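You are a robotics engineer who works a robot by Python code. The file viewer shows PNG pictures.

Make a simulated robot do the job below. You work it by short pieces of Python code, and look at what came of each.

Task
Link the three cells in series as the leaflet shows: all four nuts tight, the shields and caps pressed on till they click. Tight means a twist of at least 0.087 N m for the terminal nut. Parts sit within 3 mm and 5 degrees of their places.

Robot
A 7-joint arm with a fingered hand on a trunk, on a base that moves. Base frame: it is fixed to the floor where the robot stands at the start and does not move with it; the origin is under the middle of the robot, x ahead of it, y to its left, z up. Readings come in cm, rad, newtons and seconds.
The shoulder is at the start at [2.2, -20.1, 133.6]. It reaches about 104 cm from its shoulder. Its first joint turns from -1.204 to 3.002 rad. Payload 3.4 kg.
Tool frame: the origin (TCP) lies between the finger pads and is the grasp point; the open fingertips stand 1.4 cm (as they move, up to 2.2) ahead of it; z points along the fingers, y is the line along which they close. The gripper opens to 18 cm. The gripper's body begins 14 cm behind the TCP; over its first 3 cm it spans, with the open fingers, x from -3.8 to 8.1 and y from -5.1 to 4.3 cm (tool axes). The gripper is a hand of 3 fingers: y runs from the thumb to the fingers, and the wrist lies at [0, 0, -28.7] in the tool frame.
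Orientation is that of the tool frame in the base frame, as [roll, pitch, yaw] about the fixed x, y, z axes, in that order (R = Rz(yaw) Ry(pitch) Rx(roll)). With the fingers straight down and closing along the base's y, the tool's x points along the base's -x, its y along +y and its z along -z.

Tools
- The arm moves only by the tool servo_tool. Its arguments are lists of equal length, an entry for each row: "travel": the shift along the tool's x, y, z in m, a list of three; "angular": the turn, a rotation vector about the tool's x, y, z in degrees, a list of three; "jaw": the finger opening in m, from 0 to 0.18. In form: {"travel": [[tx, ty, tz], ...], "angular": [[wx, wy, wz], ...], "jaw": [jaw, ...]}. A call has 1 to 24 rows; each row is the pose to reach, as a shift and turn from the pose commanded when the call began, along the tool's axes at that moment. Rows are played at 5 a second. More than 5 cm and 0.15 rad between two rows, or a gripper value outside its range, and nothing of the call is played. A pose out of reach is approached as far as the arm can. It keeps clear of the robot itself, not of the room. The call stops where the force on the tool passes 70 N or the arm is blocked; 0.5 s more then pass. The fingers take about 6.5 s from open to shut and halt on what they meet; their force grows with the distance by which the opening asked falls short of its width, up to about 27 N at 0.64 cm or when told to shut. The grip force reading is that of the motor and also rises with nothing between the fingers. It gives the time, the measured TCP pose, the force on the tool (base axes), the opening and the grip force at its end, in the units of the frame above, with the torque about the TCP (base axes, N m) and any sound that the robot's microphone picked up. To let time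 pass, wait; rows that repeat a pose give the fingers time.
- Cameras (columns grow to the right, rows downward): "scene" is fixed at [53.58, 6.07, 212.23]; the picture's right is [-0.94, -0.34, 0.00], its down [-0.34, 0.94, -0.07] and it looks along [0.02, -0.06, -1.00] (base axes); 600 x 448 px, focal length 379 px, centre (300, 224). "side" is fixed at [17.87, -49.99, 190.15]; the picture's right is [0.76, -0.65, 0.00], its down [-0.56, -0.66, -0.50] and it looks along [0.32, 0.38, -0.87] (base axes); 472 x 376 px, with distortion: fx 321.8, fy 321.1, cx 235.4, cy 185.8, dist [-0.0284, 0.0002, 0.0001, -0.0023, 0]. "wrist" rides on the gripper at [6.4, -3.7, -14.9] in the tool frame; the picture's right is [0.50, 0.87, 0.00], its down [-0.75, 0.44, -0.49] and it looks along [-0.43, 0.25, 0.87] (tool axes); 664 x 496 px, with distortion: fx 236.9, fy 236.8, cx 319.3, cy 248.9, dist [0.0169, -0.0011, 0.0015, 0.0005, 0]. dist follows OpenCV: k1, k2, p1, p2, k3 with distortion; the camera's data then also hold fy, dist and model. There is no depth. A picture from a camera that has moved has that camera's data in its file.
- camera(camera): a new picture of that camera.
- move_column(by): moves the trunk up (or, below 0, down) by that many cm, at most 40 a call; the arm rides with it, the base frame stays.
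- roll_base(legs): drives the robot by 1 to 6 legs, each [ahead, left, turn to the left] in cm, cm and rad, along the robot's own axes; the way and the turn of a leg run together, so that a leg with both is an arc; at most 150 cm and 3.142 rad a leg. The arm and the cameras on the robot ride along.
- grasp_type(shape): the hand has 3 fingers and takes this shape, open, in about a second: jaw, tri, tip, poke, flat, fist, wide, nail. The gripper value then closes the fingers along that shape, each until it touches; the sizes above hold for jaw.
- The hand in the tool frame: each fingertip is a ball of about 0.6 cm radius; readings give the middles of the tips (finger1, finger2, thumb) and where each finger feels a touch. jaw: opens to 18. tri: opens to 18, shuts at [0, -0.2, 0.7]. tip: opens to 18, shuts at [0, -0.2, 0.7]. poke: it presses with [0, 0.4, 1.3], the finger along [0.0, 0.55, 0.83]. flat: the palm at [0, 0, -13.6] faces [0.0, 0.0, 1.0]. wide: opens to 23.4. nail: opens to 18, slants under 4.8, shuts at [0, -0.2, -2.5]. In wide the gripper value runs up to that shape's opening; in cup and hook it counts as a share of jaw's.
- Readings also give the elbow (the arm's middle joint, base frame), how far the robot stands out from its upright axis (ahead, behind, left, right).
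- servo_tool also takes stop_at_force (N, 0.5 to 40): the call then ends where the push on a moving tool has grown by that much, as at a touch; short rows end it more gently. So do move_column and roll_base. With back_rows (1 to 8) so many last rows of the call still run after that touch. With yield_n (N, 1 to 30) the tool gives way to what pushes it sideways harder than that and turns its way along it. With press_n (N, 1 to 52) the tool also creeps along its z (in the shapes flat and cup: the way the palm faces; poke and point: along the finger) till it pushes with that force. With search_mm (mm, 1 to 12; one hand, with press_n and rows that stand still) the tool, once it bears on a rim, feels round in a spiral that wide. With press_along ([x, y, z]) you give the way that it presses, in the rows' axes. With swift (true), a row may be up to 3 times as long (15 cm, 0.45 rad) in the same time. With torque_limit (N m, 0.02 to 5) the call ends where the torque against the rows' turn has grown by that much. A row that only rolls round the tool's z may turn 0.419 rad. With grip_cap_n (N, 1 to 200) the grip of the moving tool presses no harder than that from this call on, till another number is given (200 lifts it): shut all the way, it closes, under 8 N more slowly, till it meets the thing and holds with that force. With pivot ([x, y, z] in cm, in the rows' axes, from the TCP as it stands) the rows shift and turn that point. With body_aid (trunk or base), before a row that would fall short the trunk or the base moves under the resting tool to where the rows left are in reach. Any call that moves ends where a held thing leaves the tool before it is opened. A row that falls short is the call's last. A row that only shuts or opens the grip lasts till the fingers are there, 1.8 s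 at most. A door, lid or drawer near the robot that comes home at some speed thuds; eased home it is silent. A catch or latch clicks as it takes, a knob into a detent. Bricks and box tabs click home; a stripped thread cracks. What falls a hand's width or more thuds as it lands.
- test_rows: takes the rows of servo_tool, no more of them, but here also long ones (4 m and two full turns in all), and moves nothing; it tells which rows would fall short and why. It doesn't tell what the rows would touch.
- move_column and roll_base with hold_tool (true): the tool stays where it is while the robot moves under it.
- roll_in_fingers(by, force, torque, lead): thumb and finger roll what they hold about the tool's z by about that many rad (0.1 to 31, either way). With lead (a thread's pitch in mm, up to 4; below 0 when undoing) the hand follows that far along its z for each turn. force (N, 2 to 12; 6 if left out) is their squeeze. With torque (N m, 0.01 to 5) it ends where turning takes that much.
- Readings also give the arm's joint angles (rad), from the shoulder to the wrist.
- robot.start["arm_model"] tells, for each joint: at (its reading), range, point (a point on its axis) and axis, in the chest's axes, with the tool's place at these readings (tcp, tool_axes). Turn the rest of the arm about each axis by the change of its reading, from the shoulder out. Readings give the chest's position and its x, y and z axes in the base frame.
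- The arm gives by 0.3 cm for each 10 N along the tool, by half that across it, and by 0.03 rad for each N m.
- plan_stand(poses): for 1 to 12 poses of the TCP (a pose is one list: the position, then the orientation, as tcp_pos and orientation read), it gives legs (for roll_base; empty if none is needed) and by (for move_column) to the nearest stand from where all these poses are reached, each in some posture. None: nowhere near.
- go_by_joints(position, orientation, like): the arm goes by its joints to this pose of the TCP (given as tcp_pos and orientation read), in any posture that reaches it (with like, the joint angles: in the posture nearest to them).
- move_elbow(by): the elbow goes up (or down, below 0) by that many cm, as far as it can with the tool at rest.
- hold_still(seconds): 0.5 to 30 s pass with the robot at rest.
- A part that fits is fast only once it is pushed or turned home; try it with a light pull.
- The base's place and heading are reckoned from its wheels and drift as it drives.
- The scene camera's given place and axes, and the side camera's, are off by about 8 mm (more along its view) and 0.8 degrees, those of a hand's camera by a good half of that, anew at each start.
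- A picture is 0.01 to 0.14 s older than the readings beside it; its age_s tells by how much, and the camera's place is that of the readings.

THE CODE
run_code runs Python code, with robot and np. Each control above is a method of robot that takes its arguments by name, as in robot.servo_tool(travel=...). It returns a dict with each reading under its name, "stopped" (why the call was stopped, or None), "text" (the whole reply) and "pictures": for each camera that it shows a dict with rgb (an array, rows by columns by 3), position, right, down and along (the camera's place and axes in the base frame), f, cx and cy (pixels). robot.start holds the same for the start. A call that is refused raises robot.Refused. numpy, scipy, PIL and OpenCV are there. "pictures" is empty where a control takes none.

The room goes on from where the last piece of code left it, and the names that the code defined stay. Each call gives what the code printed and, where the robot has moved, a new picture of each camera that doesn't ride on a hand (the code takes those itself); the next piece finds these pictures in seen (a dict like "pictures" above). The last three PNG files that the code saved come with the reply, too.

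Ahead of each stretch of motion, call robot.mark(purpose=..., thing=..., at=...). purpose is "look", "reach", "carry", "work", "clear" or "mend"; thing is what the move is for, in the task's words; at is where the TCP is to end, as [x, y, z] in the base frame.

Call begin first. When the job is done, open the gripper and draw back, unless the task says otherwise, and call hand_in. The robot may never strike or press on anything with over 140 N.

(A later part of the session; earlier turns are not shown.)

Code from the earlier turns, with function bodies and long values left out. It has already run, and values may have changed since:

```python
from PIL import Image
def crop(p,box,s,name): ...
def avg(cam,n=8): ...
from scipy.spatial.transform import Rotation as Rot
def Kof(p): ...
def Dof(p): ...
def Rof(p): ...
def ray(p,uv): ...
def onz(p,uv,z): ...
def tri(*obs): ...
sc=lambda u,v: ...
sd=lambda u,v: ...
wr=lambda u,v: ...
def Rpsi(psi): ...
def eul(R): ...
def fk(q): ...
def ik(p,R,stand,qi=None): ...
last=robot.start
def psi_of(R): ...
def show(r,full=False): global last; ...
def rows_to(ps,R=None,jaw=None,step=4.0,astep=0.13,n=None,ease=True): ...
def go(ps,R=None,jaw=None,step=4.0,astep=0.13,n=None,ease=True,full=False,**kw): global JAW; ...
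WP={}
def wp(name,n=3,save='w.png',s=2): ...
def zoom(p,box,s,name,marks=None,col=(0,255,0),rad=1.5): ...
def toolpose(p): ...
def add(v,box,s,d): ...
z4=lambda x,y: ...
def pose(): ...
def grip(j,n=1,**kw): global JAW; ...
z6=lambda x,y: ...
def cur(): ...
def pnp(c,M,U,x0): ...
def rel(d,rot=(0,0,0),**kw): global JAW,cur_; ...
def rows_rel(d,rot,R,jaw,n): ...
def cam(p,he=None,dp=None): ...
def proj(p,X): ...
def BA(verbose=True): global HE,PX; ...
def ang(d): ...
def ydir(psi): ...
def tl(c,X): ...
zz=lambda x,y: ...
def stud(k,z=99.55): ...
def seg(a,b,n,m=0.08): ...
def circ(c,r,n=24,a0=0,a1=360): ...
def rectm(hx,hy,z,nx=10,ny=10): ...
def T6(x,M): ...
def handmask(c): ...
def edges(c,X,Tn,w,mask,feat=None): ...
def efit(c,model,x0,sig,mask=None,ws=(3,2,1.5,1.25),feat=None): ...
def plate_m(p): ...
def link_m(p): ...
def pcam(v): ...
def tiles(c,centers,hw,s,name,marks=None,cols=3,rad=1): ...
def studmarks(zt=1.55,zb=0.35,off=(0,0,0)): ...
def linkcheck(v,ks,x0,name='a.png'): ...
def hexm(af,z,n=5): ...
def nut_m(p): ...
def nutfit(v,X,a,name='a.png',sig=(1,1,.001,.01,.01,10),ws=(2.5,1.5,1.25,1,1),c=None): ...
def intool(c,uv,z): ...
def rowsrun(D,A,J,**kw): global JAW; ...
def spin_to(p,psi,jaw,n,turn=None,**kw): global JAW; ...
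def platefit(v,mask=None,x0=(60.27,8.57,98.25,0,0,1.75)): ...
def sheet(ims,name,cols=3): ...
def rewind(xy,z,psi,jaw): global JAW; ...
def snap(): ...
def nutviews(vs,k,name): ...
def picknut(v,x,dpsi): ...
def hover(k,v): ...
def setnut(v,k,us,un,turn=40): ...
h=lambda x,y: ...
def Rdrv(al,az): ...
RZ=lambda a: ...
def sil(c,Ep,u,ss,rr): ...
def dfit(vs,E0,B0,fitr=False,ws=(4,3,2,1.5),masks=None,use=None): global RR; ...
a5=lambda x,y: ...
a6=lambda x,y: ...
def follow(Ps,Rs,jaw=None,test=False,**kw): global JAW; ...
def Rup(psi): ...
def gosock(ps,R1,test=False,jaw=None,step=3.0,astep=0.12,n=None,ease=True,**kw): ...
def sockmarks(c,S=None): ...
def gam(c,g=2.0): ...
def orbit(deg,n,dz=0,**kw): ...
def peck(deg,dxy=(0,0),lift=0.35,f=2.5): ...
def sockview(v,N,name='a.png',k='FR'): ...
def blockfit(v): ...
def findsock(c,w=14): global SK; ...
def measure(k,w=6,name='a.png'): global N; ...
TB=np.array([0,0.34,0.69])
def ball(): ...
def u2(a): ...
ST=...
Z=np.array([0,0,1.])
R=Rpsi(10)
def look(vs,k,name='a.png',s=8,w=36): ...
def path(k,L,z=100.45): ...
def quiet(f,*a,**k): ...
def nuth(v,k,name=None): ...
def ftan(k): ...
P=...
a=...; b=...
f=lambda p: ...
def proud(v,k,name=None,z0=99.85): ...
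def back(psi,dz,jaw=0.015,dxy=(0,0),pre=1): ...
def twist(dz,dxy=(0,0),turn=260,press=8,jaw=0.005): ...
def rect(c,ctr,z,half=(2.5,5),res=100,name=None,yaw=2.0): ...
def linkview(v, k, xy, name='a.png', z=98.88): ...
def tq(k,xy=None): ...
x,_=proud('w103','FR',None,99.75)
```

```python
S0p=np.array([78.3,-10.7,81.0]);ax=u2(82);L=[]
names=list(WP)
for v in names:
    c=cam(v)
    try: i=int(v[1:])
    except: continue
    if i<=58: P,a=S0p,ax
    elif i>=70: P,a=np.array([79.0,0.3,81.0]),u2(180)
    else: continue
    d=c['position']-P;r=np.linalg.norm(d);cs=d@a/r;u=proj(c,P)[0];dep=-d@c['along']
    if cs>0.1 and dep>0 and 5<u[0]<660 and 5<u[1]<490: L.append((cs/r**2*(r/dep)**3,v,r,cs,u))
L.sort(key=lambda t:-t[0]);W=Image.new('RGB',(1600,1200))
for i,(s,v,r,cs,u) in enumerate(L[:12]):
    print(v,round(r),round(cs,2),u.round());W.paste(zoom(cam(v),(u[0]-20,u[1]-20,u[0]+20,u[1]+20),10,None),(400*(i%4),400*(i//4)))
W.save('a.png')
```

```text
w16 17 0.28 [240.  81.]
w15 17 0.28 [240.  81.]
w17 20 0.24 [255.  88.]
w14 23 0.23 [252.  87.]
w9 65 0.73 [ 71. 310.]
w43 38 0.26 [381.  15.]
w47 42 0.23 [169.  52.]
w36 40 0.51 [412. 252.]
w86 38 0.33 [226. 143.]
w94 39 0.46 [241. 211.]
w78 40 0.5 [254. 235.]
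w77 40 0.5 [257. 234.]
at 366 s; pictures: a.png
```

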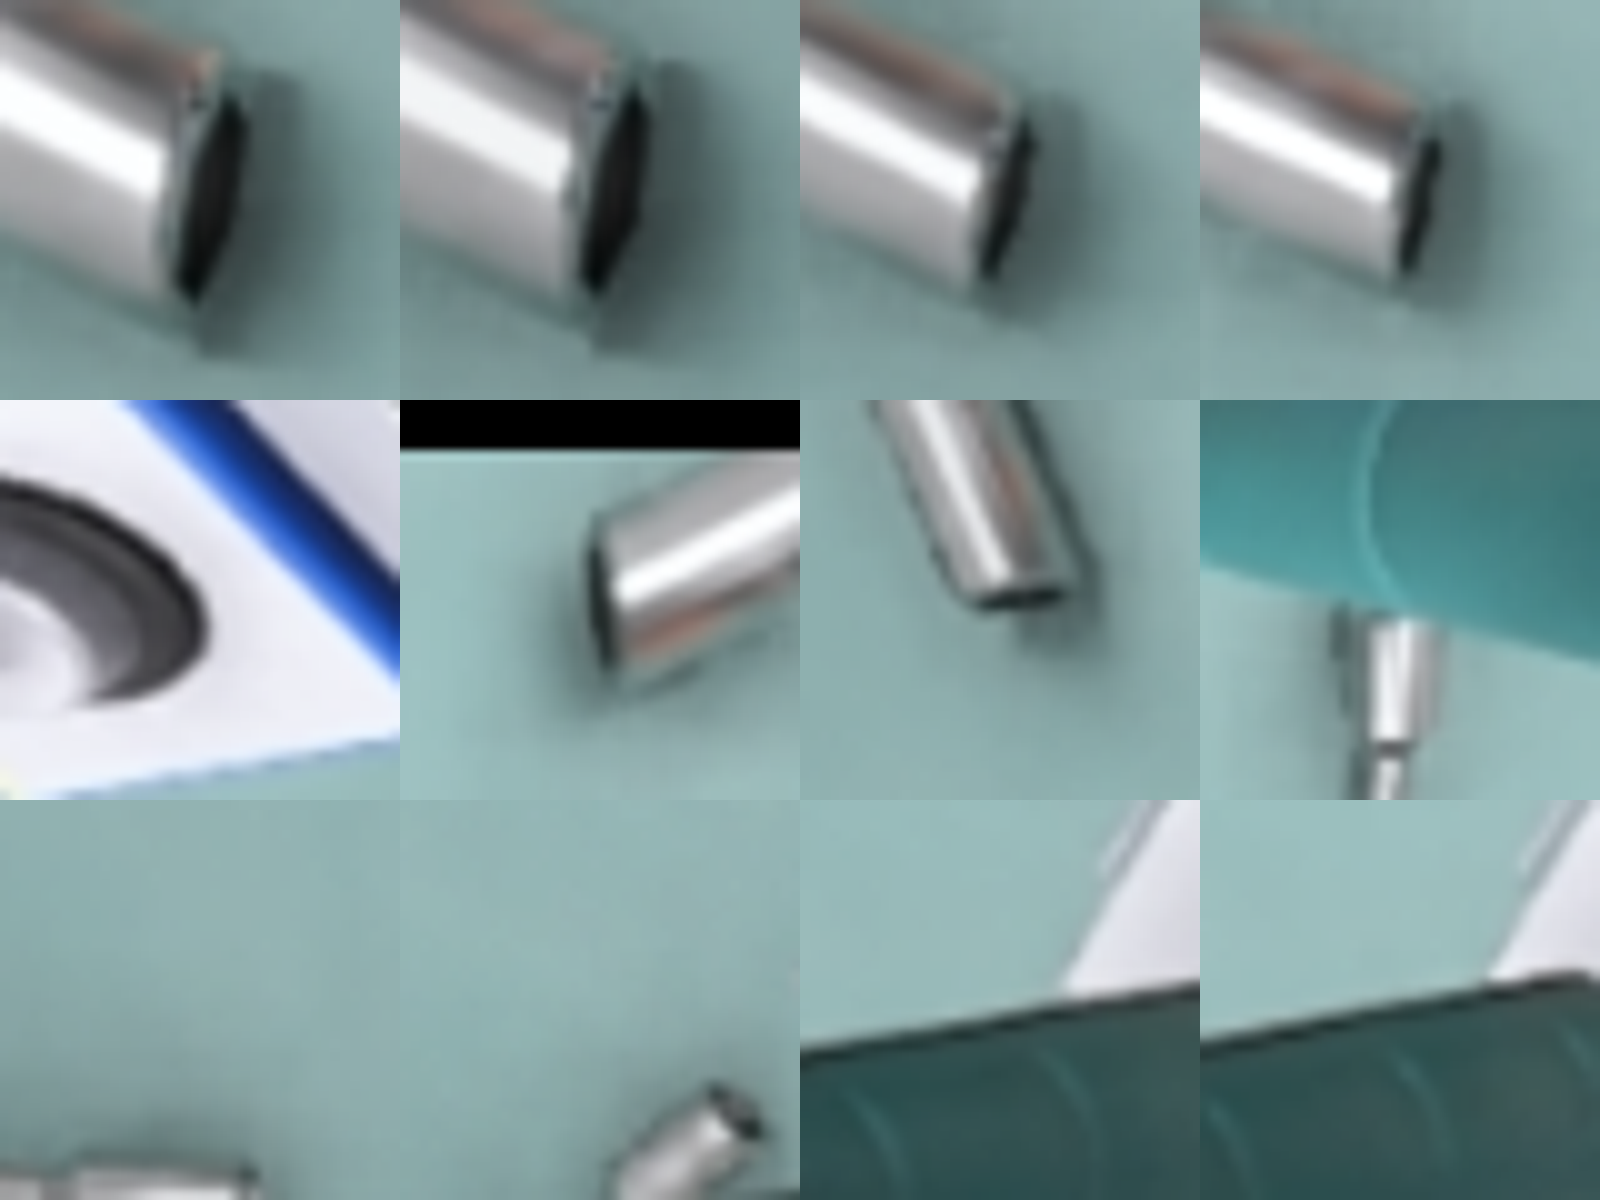

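```python
for v in('w37','w38','w42','w44','w46','w47','w72','w73'):
    try: proud(v,'FR',None,99.95)
    except Exception as e: print(v,e)
look(['w37','w38','w42','w44'],'FR',name='a.png',s=8,w=24)
look(['w62','w63','w64','w65'],'FR',name='b.png',s=10,w=20)
look(['w66','w67','w68','w69'],'FR',name='c.png',s=10,w=20)
```

```text
w37 FR nut [66.5   3.79] in tool [0.05 0.02 2.31] stud proud -0.066 turn 48.2 sc 0.26
w38 FR nut [66.54  3.76] in tool [-0.   -0.05  2.22] stud proud -0.084 turn 43.9 sc 0.29
w42 FR nut [66.52  3.84] in tool [ 0.16 -0.08  1.64] stud proud -0.062 turn 17.8 sc 0.29
w44 FR nut [66.38  3.73] in tool [0.03 0.01 1.77] stud proud -0.017 turn 39.5 sc 0.24
w46 FR nut [66.45  3.83] in tool [ 4.82 -1.1   2.93] stud proud -0.028 turn 41.6 sc 0.29
w47 FR nut [66.42  3.76] in tool [ 3.12 -3.96  3.52] stud proud -0.047 turn 40.7 sc 0.24
w72 FR nut [66.32  3.79] in tool [0.35 1.3  2.05] stud proud -0.017 turn 31.9 sc 0.25
w73 FR nut [66.39  3.8 ] in tool [ 1.5  -0.35  0.8 ] stud proud -0.032 turn 32.2 sc 0.19
at 366 s; pictures: a.png, b.png, c.png
```

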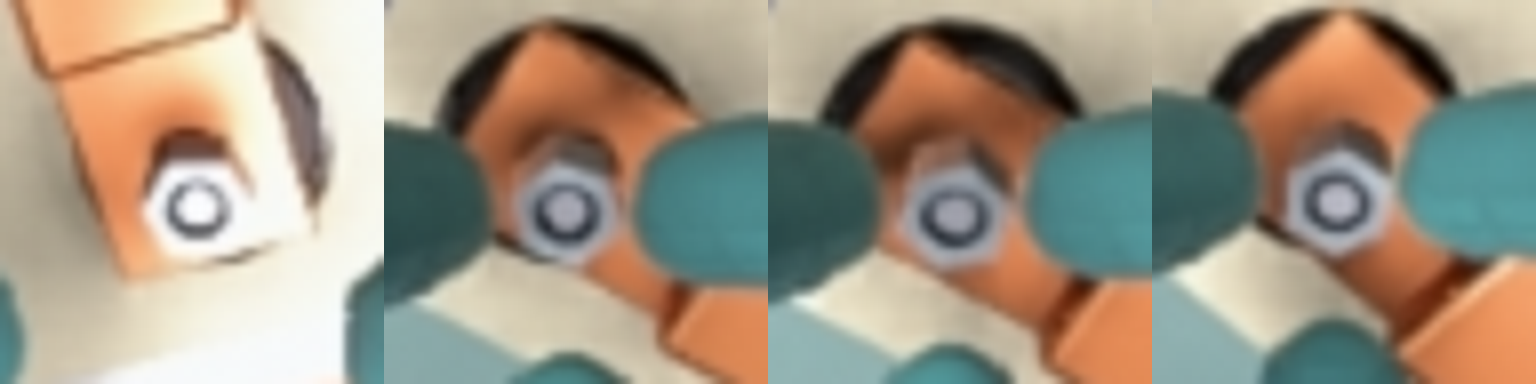

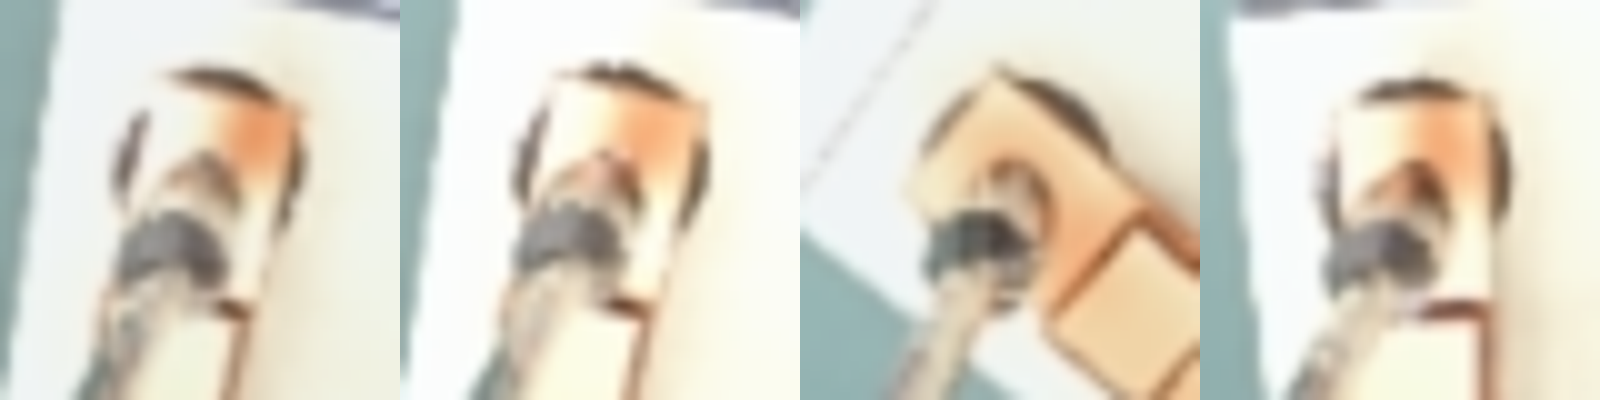

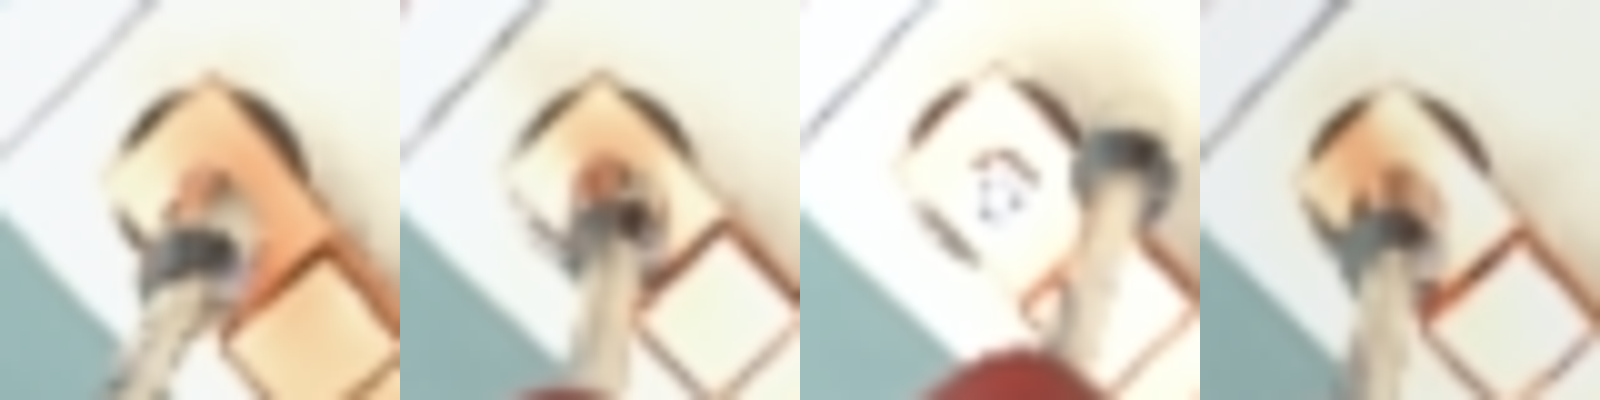

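```python
robot.mark(purpose='reach',thing='terminal nut',at=[66.4,2.7,100.3])
rowsrun([[0,0,0.6],[0.1,-0.5,1.6],[0.2,-1.2,2.3]],[0,-10,-30],0.0,grip_cap_n=8)
show(robot.grasp_type(shape='poke'));JAW=0.0
def Rpush(psi,tilt=20): return Rpsi(psi)@Rot.from_euler('x',tilt,degrees=True).as_matrix()
R=Rpush(42);print(R.round(2),u2(132))
TB=np.array([0,0.0,0.7])
b=ST['FR']+0.72*u2(222)-1.5*u2(132)+101.3*Z
go([b-R@TB+0.8*Z,b-R@TB],R,0.0,astep=0.14,grip_cap_n=200)
wp('w104',4,save=None);x,_=proud('w104','FR','a.png',99.75);print(ball());nuth('w104','FR',None,99.75)
```

```text
Traceback (most recent call last):
  File "code131", line 3, in <module>
    rowsrun([[0,0,0.6],[0.1,-0.5,1.6],[0.2,-1.2,2.3]],[0,-10,-30],0.0,grip_cap_n=8)
    ~~~~~~~^^^^^^^^^^^^^^^^^^^^^^^^^^^^^^^^^^^^^^^^^^^^^^^^^^^^^^^^^^^^^^^^^^^^^^^^
  File "code45", line 5, in rowsrun
    r=robot.servo_tool(travel=(np.array(D,float)@R/100).tolist(),angular=[[0,0,float(a)] for a in A],jaw=[float(j) for j in J],**kw);JAW=J[-1];return show(r)
Refused: row 2 steps farther than a row can; nothing moved
at 366 s; pictures: scene, side
```

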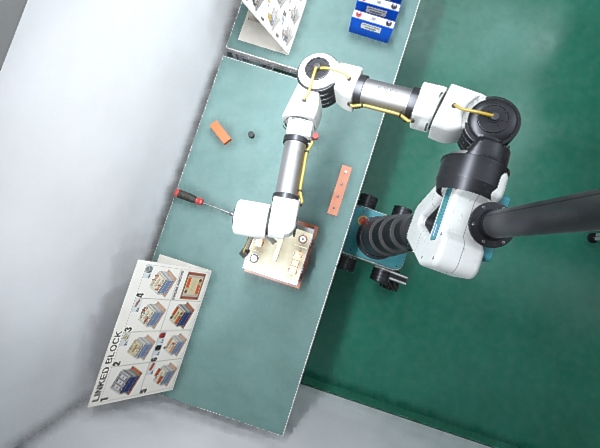

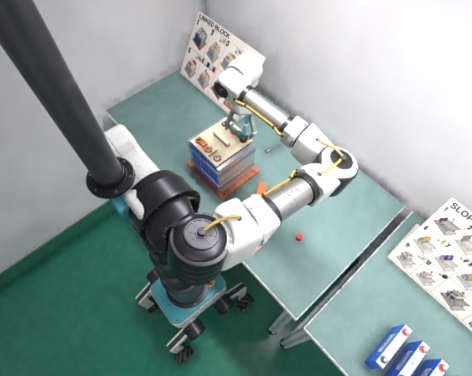

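```python
n=7
rowsrun([[0,0,0.7],[0.1,-0.5,1.7]]+[[0.2,-1.0,2.3]]*(n+1),[0,-3]+list(np.linspace(-10,-150,n+1)),0.0,grip_cap_n=8)
show(robot.grasp_type(shape='poke'));JAW=0.0
def Rpush(psi,tilt=20): return Rpsi(psi)@Rot.from_euler('x',tilt,degrees=True).as_matrix()
R=Rpush(42)
TB=np.array([0,0.0,0.7])
b=ST['FR']+0.72*u2(222)-1.5*u2(132)+101.0*Z
go([b-R@TB+0.6*Z,b-R@TB],R,0.0,astep=0.12,grip_cap_n=200)
wp('w104',4,save=None);x,_=proud('w104','FR','a.png',99.75);print(ball());nuth('w104','FR',None,99.75)
```

```text
time: 367.6 | tcp_pos: [66.79, 2.94, 102.78] | orientation: [3.134, 0.002, 1.278] | ft_force: [-0.5, -0.1, -0.5] | torque: [-0.01, 0.03, 0.02] | gripper_width: 0.0 | grasp_force: 0.7 | fingertips: [[0.6, 0.15, 0.76], [-0.49, 0.26, 0.86], [0.02, -0.78, 0.81]] | joint angles: [1.388, 0.155, -1.456, 1.93, 1.417, -1.724, 2.046] | joints allow a turn about the tool's z of: [1.047, -5.061] | stopped in row 4: the held thing left the tool; the commanded pose is now the measured one
time: 369.2 | tcp_pos: [66.78, 2.91, 102.76] | orientation: [3.134, 0.004, 1.278] | ft_force: [0.5, 0.2, 0.2] | torque: [-0.02, -0.02, -0.01] | gripper_width: 0.0 | grasp_force: 0.1 | fingertips: [[1.24, 0.67, -3.98], [-1.01, 0.6, -3.94], [0.0, 0.64, 0.7]] | joint angles: [1.388, 0.155, -1.456, 1.93, 1.417, -1.724, 2.047]
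time: 374.5 | tcp_pos: [66.67, 2.44, 101.81] | orientation: [-2.794, 0.002, -2.41] | ft_force: [0.1, 0.6, 0.1] | torque: [-0.04, -0.02, -0.02] | gripper_width: 0.0 | grasp_force: 0.1 | fingertips: [[1.41, 0.81, -4.6], [-1.33, 0.78, -4.66], [0.04, 0.02, 0.66]] | joint angles: [1.62, -0.021, -1.761, 1.922, 1.421, -1.703, -0.354] | joints allow a turn about the tool's z of: [3.316, -2.618]
w104 FR nut [66.37  3.81] in tool [-0.71  1.77  1.43] stud proud 0.114 turn 22.2 sc 0.29
[ 66.737   2.274 101.069]
w104 FR axis [66.391  3.763] nut top z,side (99.765, 0.045) stud (99.868, 0.071) turn 23.1 sc 0.29 39
at 375 s; pictures: scene, side, a.png
```

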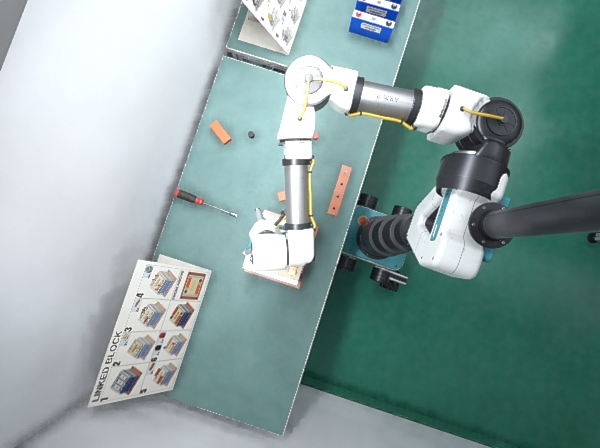

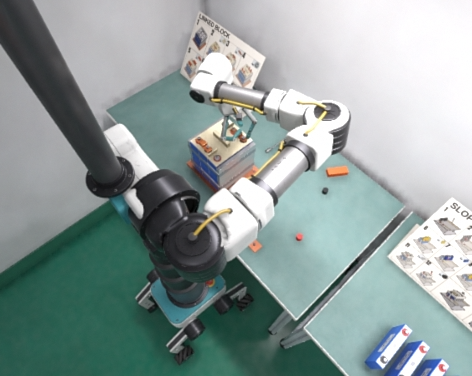

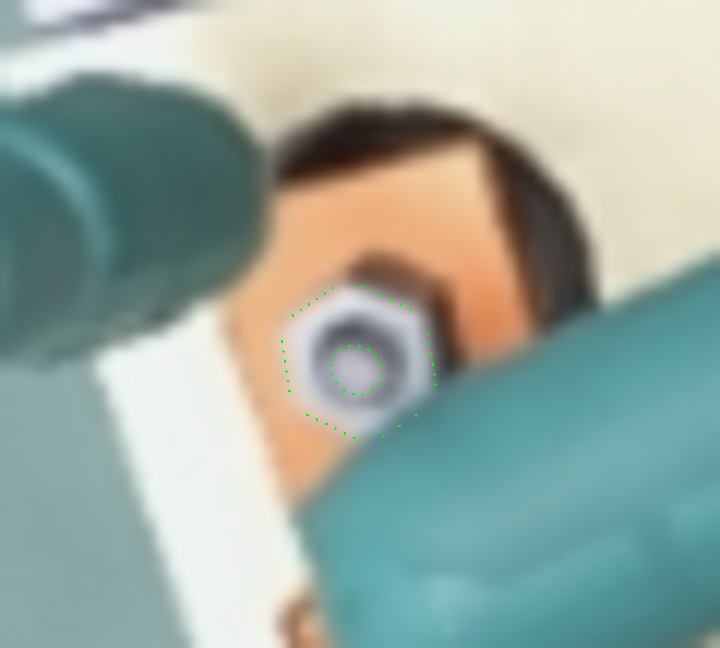

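```python
def state(v,k,psi,z0=99.75,name='a.png'):
    wp(v,4,save=None);x,_=proud(v,k,name,z0);c=cam(v);B=c['T']+c['RT']@c['tips'][2];e=u2(90+psi);l=u2(180+psi);d=B-x[:3]
    F=np.array(last.get('mean force',last['ft_force']))
    print('ball left %.2f behind %.2f z %.2f | F push %.1f left %.1f up %.1f'%(d@l,-d@e,B[2],-F@e,-F@l,F[2]),'| torque',tq(k,x[:2]+np.array(last['tcp_pos'][:2])-c['T'][:2]))
    tc=last.get('touch')
    if tc is not None and tc[2] is not None and not isinstance(tc[2],str):
        P=c['T']+c['RT']@np.array(tc[2])-x[:3];print('contact left %.2f behind %.2f dz %.2f torque by touch %.3f'%(P@l,-P@e,P[2],(P[0]*F[1]-P[1]*F[0])/100))
    return x
e=u2(132)
rowsrun([-0.5*Z,-1.0*Z+0.1*e,-1.3*Z+0.2*e,-1.36*Z+0.3*e],[0]*4,0.0,stop_at_force=6)
x=state('w105','FR',42)
```

```text
time: 375.7 | tcp_pos: [66.55, 2.49, 100.36] | orientation: [-2.795, 0.002, -2.411] | ft_force: [-0.4, 0.8, 0.1] | torque: [-0.04, -0.01, -0.05] | gripper_width: 0.0 | grasp_force: 0.0 | fingertips: [[1.41, 0.81, -4.6], [-1.33, 0.78, -4.66], [0.04, 0.02, 0.66]] | joint angles: [1.602, -0.03, -1.78, 1.915, 1.4, -1.691, -0.347] | joints allow a turn about the tool's z of: [3.316, -2.618]
w105 FR nut [66.4   3.68] in tool [-0.69  1.11  0.21] stud proud 0.146 turn 26.6 sc 0.25
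ball left 0.73 behind 1.17 z 99.70 | F push -0.9 left 0.2 up 0.1 | torque -0.054
at 376 s; pictures: scene, side, a.png
```

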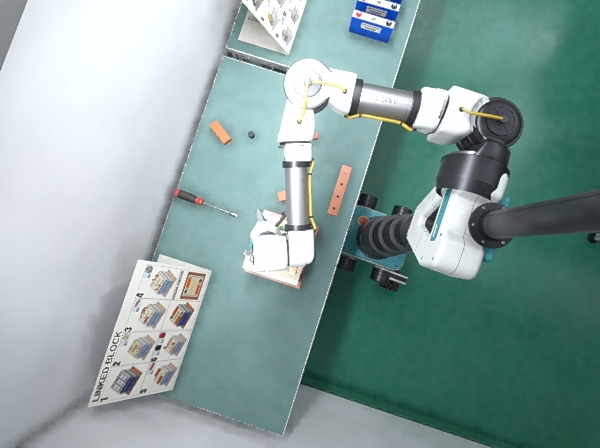

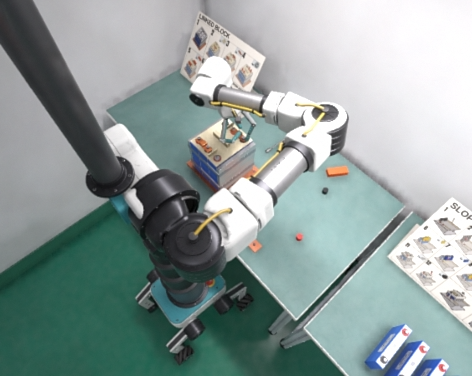

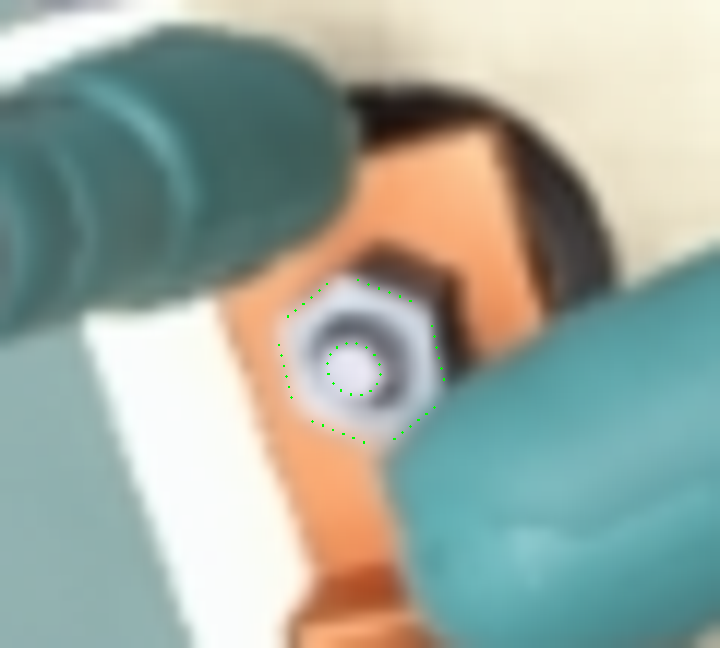

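```python
robot.mark(purpose='work',thing='terminal nut',at=[65.6,3.6,100.35])
rowsrun([d*e for d in(0.3,0.6,0.85,1.05)],[0]*4,0.0)
x=state('w106','FR',42)
```

```text
time: 377.0 | tcp_pos: [65.83, 3.23, 100.35] | orientation: [-2.795, 0.002, -2.411] | ft_force: [-2.0, -2.9, -0.1] | torque: [-0.01, -0.01, 0.0] | gripper_width: 0.0 | grasp_force: 0.0 | fingertips: [[1.41, 0.81, -4.6], [-1.33, 0.78, -4.66], [-0.01, -0.19, 0.78]] | touch: [-, -, [-0.47, -0.09, 0.85]] | joint angles: [1.597, -0.051, -1.778, 1.911, 1.405, -1.698, -0.33] | joints allow a turn about the tool's z of: [3.316, -2.618]
w106 FR nut [66.4   3.78] in tool [-0.86  0.17  0.56] stud proud 0.160 turn 20.6 sc 0.30
ball left 0.86 behind 0.41 z 99.66 | F push 0.8 left -3.4 up -0.1 | torque 0.008
contact left 0.40 behind 0.34 dz -0.19 torque by touch -0.008
at 377 s; pictures: scene, side, a.png
```

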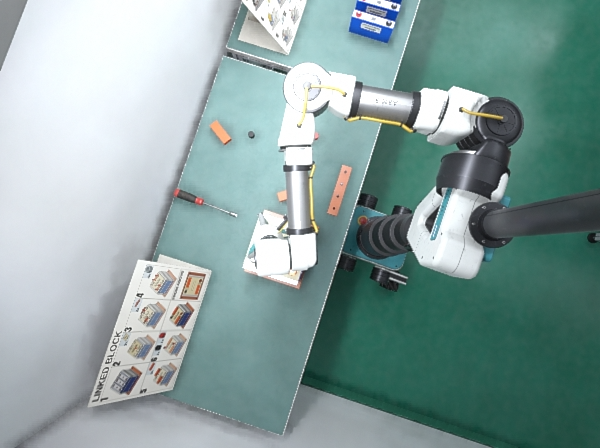

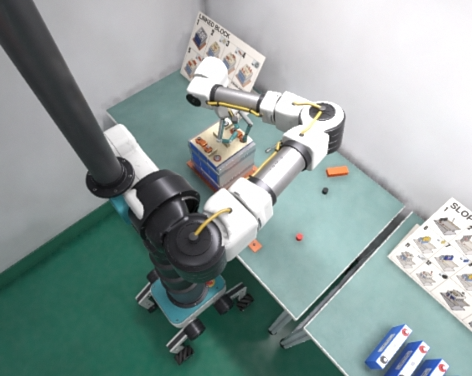

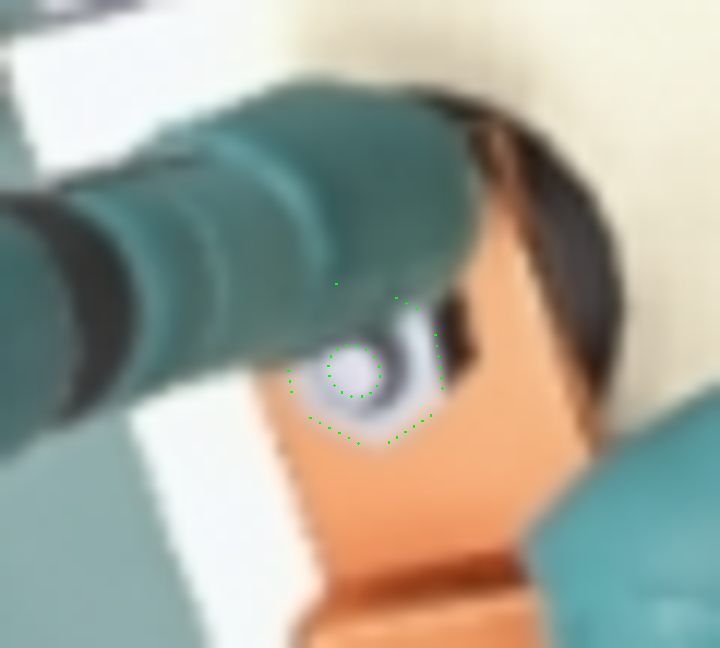

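```python
l=u2(222)
rowsrun([0.15*e-0.05*l,0.27*e-0.1*l],[0]*2,0.0)
x=state('w107','FR',42)
look(['w105','w106','w107'],'FR',name='b.png',s=12,w=22)
```

```text
time: 377.6 | tcp_pos: [65.69, 3.31, 100.29] | orientation: [-2.794, -0.001, -2.411] | ft_force: [-1.7, -5.7, -0.2] | torque: [-0.05, 0.01, -0.02] | gripper_width: 0.0 | grasp_force: 0.1 | fingertips: [[1.41, 0.81, -4.6], [-1.33, 0.78, -4.66], [-0.01, -0.19, 0.78]] | touch: [-, -, [-0.41, -0.03, 0.69]] | joint angles: [1.597, -0.056, -1.778, 1.906, 1.407, -1.7, -0.328] | joints allow a turn about the tool's z of: [3.316, -2.618]
w107 FR nut [66.48  3.79] in tool [-0.91  0.    0.62] stud proud 0.116 turn 28.4 sc 0.40
ball left 0.90 behind 0.23 z 99.67 | F push 3.1 left -5.1 up -0.2 | torque 0.019
contact left 0.50 behind 0.05 dz -0.05 torque by touch 0.013
at 378 s; pictures: scene, side, a.png, b.png
```

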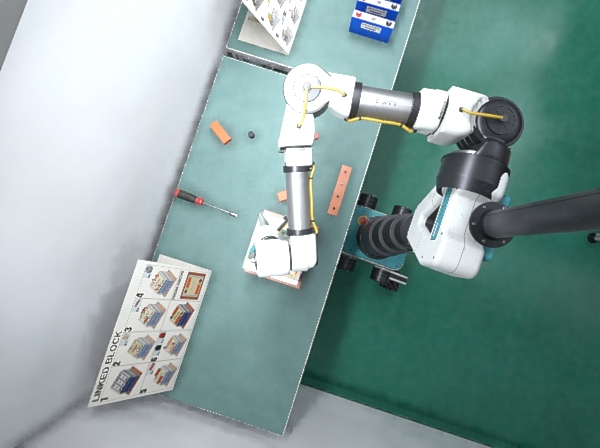

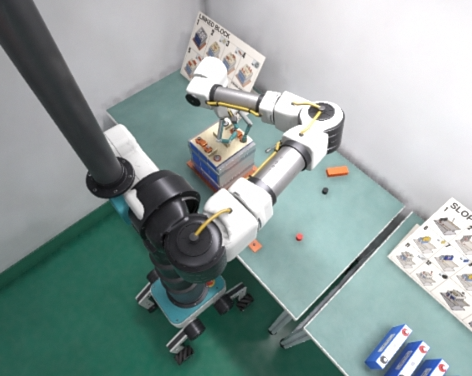

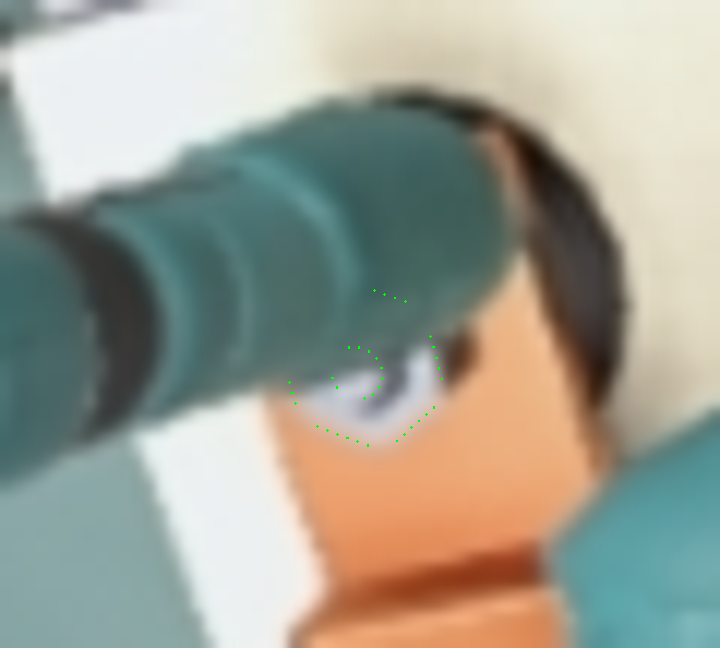

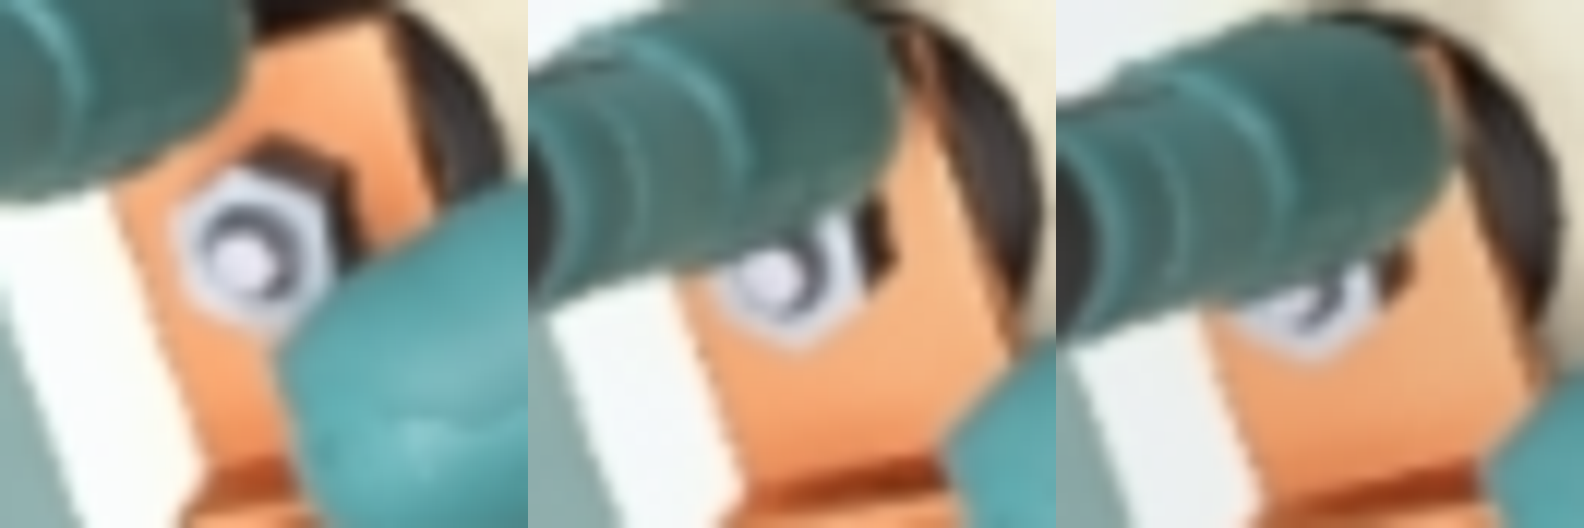

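```python
ST['FR']=np.array([66.40,3.77,0]);C=ST['FR']
psi=29;R=Rpush(psi);e=u2(90+psi);l=u2(180+psi)
t0=cur()[0]
go([t0-0.9*u2(132)+0.05*u2(222),C+0.19*l-1.35*e+99.68*Z-R@TB],R,0.0,n=6)
x=state('w108','FR',psi)
```

```text
time: 379.4 | tcp_pos: [66.81, 3.0, 100.4] | orientation: [-2.798, -0.002, -2.63] | ft_force: [0.2, 0.8, -0.7] | torque: [-0.01, 0.03, 0.0] | gripper_width: 0.0 | grasp_force: 0.0 | fingertips: [[1.41, 0.81, -4.6], [-1.33, 0.78, -4.66], [-0.05, 0.02, 0.71]] | joint angles: [1.581, -0.063, -1.752, 1.815, 1.463, -1.733, -0.199] | joints allow a turn about the tool's z of: [3.142, -2.793]
w108 FR nut [66.36  3.79] in tool [-0.02  1.04  0.23] stud proud 0.181 turn 25.6 sc 0.24
ball left -0.04 behind 1.13 z 99.64 | F push -0.6 left 0.6 up -0.7 | torque 0.005
at 379 s; pictures: scene, side, a.png
```

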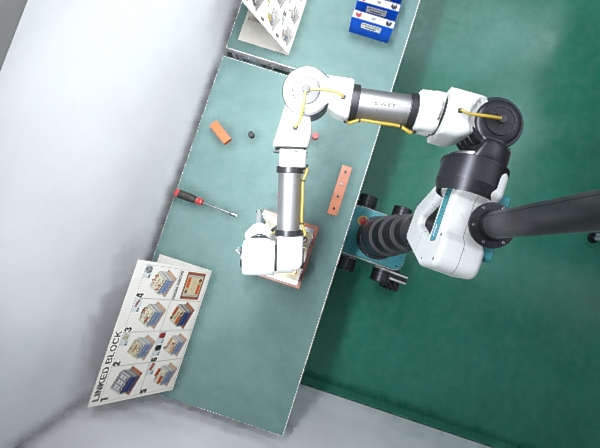

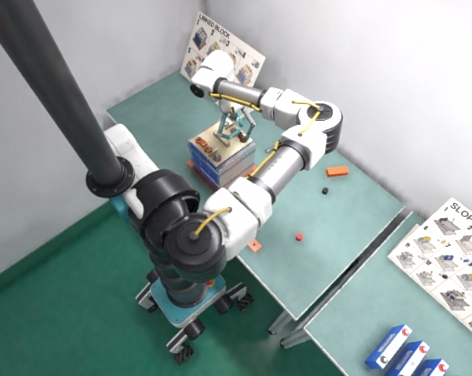

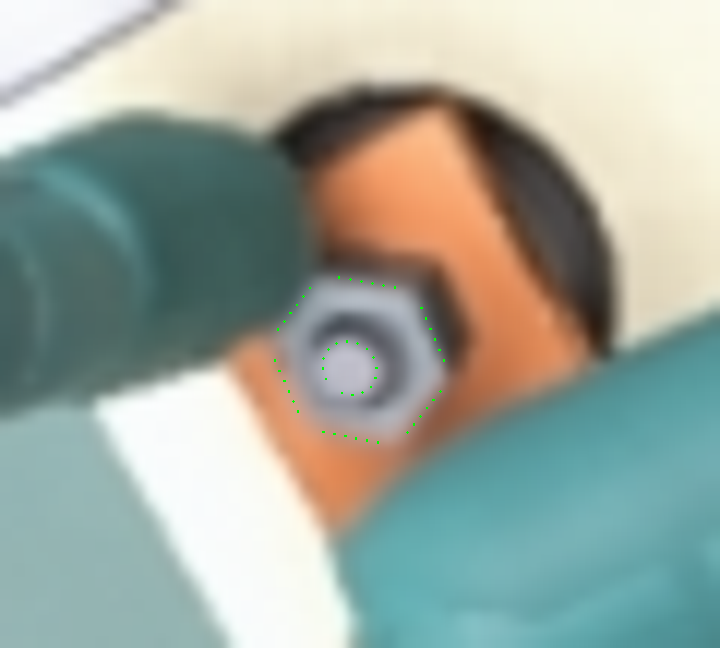

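```python
rowsrun([0.1*e+0.12*l,0.4*e+0.15*l,0.7*e+0.15*l,1.0*e+0.15*l],[0]*4,0.0)
x=state('w109','FR',psi)
```

```text
time: 380.8 | tcp_pos: [66.28, 3.6, 100.37] | orientation: [-2.795, 0.0, -2.634] | ft_force: [2.8, -5.3, 0.2] | torque: [-0.07, -0.01, 0.04] | gripper_width: 0.0 | grasp_force: 0.1 | fingertips: [[1.41, 0.81, -4.6], [-1.33, 0.78, -4.66], [-0.04, -0.45, 0.84]] | touch: [-, -, [0.03, -0.09, 0.85]] | joint angles: [1.58, -0.084, -1.751, 1.81, 1.466, -1.74, -0.182] | joints allow a turn about the tool's z of: [3.142, -2.793]
w109 FR nut [66.41  3.8 ] in tool [-0.25  0.33  0.5 ] stud proud 0.163 turn 28.3 sc 0.33
ball left 0.20 behind 0.85 z 99.70 | F push 6.0 left -0.1 up 0.2 | torque 0.055
contact left 0.27 behind 0.51 dz -0.19 torque by touch 0.016
at 381 s; pictures: scene, side, a.png
```

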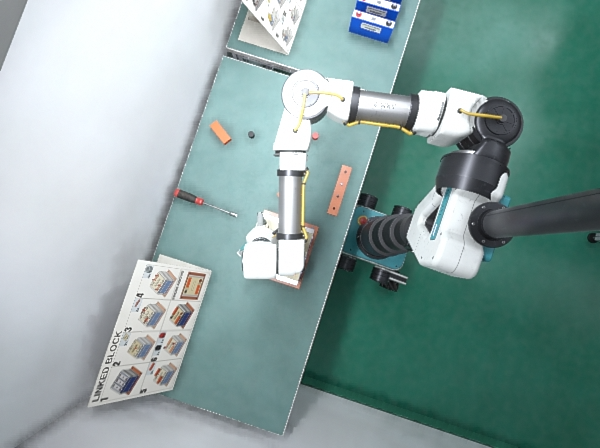

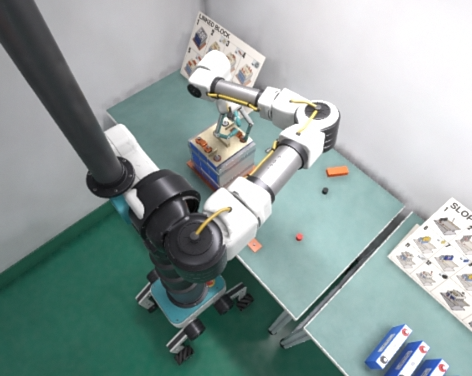

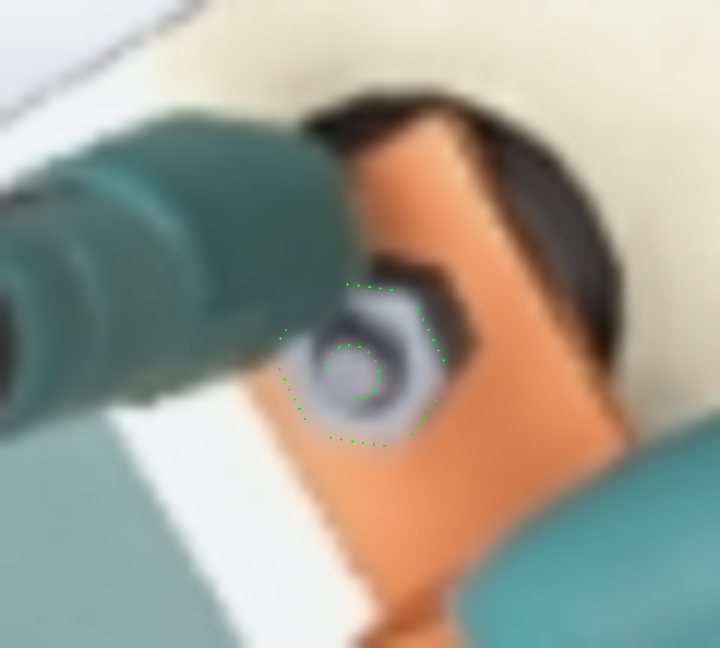

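```python
rowsrun([0.27*e-0.03*l,0.54*e-0.06*l,0.8*e-0.08*l],[0]*3,0.0)
x=state('w110','FR',psi)
```

```text
time: 382.0 | tcp_pos: [66.26, 3.81, 100.28] | orientation: [-2.786, 0.002, -2.637] | ft_force: [6.1, -14.8, 1.3] | torque: [-0.1, -0.03, -0.01] | gripper_width: 0.0 | grasp_force: 0.0 | fingertips: [[1.41, 0.81, -4.6], [-1.33, 0.78, -4.66], [0.0, -0.69, 0.93]] | touch: [-, -, [-0.02, -0.29, 0.92]] | joint angles: [1.578, -0.106, -1.752, 1.787, 1.468, -1.749, -0.178] | joints allow a turn about the tool's z of: [3.142, -2.793]
w110 FR nut [66.34  3.82] in tool [-0.13  0.05  0.52] stud proud 0.195 turn 25.0 sc 0.31
ball left 0.13 behind 0.83 z 99.62 | F push 15.9 left -1.8 up 1.3 | torque 0.014
contact left 0.11 behind 0.45 dz -0.26 torque by touch 0.010
at 382 s; pictures: scene, side, a.png
```

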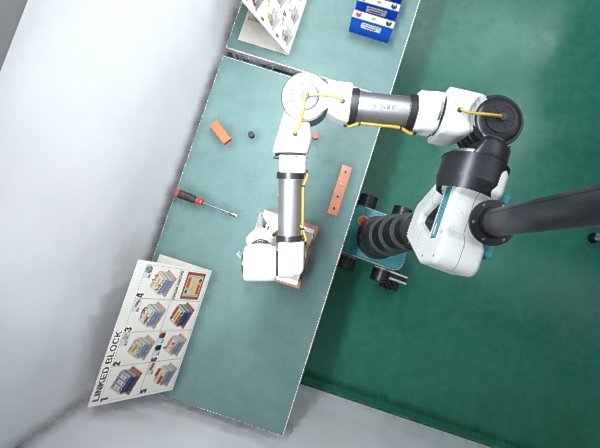

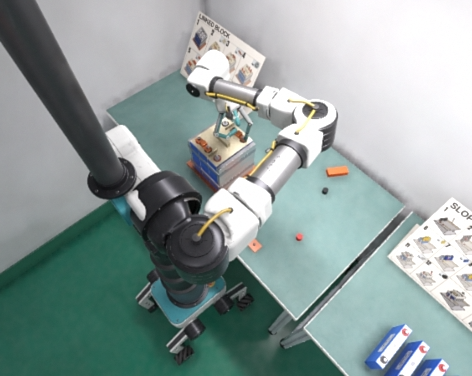

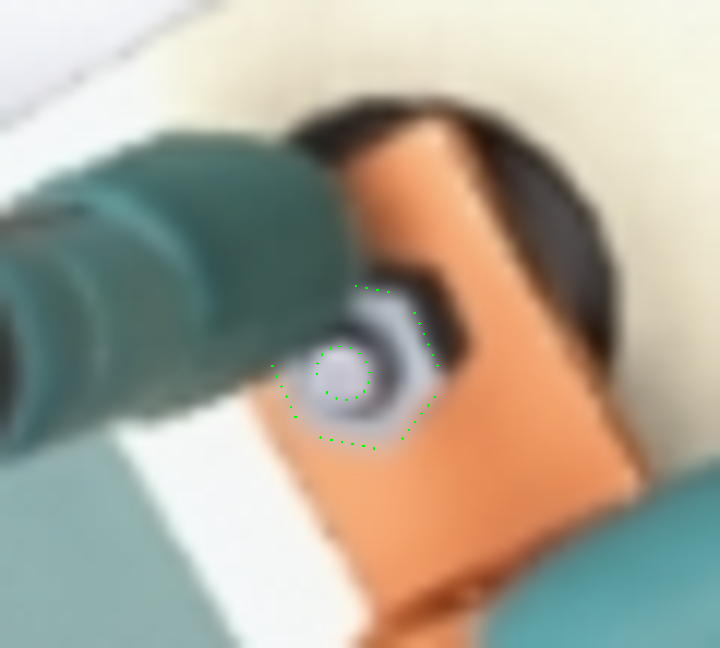

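```python
rowsrun([0.27*e+0.08*l,0.54*e+0.18*l,0.8*e+0.3*l],[0]*3,0.0)
x=state('w111','FR',psi)
```

```text
time: 383.2 | tcp_pos: [65.9, 4.12, 100.34] | orientation: [-2.781, 0.0, -2.639] | ft_force: [10.3, -18.8, 1.7] | torque: [-0.18, -0.08, 0.01] | gripper_width: 0.0 | grasp_force: 0.1 | fingertips: [[1.41, 0.81, -4.6], [-1.33, 0.78, -4.66], [0.01, -0.99, 1.17]] | touch: [-, -, [0.03, -0.69, 0.96]] | joint angles: [1.574, -0.126, -1.754, 1.777, 1.47, -1.758, -0.166] | joints allow a turn about the tool's z of: [3.142, -2.793]
w111 FR nut [66.42  3.78] in tool [-0.28 -0.28  0.72] stud proud 0.194 turn 1.4 sc 0.32
ball left 0.30 behind 0.82 z 99.58 | F push 21.4 left -0.1 up 1.7 | torque 0.071
contact left 0.31 behind 0.47 dz -0.08 torque by touch 0.067
at 383 s; pictures: scene, side, a.png
```

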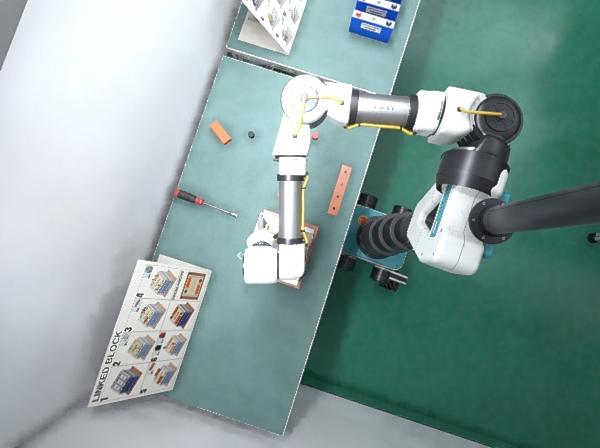

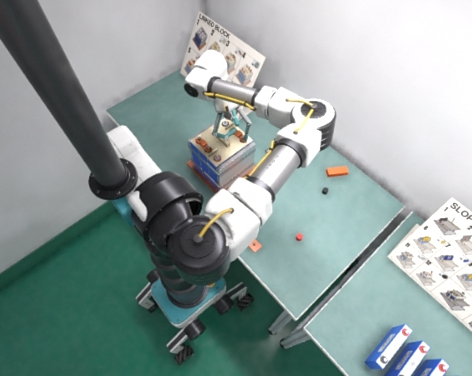

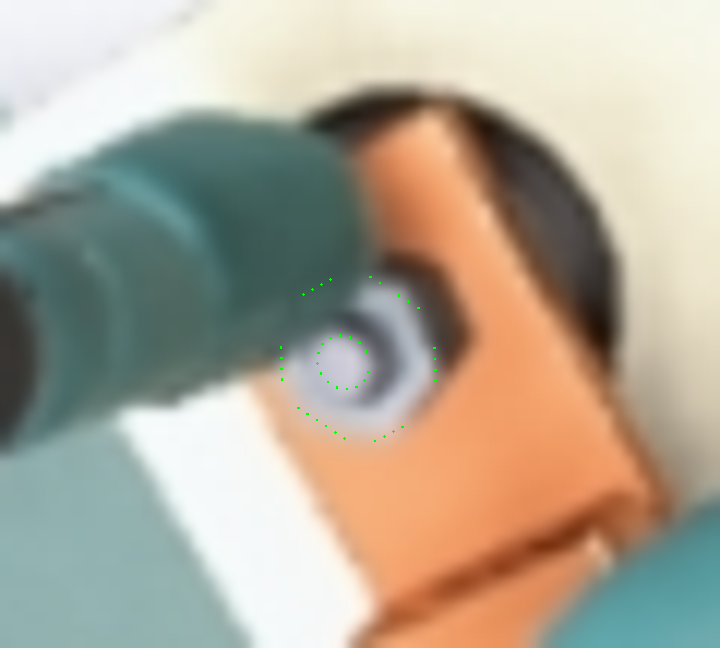

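```python
rowsrun([0.15*e+0.12*l+0.03*Z,0.35*e+0.25*l+0.06*Z],[0]*2,0.0)
x=state('w112','FR',psi)
look(['w110','w111','w112'],'FR',name='b.png',s=12,w=22)
```

```text
time: 384.7 | tcp_pos: [64.86, 5.33, 100.39] | orientation: [-2.796, -0.001, -2.632] | ft_force: [-1.0, 0.0, 0.7] | torque: [0.01, -0.04, -0.02] | gripper_width: 0.0 | grasp_force: 0.0 | fingertips: [[1.41, 0.81, -4.6], [-1.33, 0.78, -4.66], [0.01, 0.04, 0.82]] | touch: [-, -, [-0.47, 0.06, 0.67]] | joint angles: [1.574, -0.126, -1.742, 1.796, 1.475, -1.749, -0.154] | joints allow a turn about the tool's z of: [3.142, -2.793]
w112 FR nut [66.4  3.8] in tool [-0.66 -1.71  1.31] stud proud 0.153 turn 20.8 sc 0.31
ball left 0.67 behind -1.81 z 99.62 | F push -0.5 left -0.9 up 0.7 | torque -0.005
contact left 0.19 behind -1.88 dz 0.00 torque by touch 0.015
at 385 s; pictures: scene, side, a.png, b.png
```

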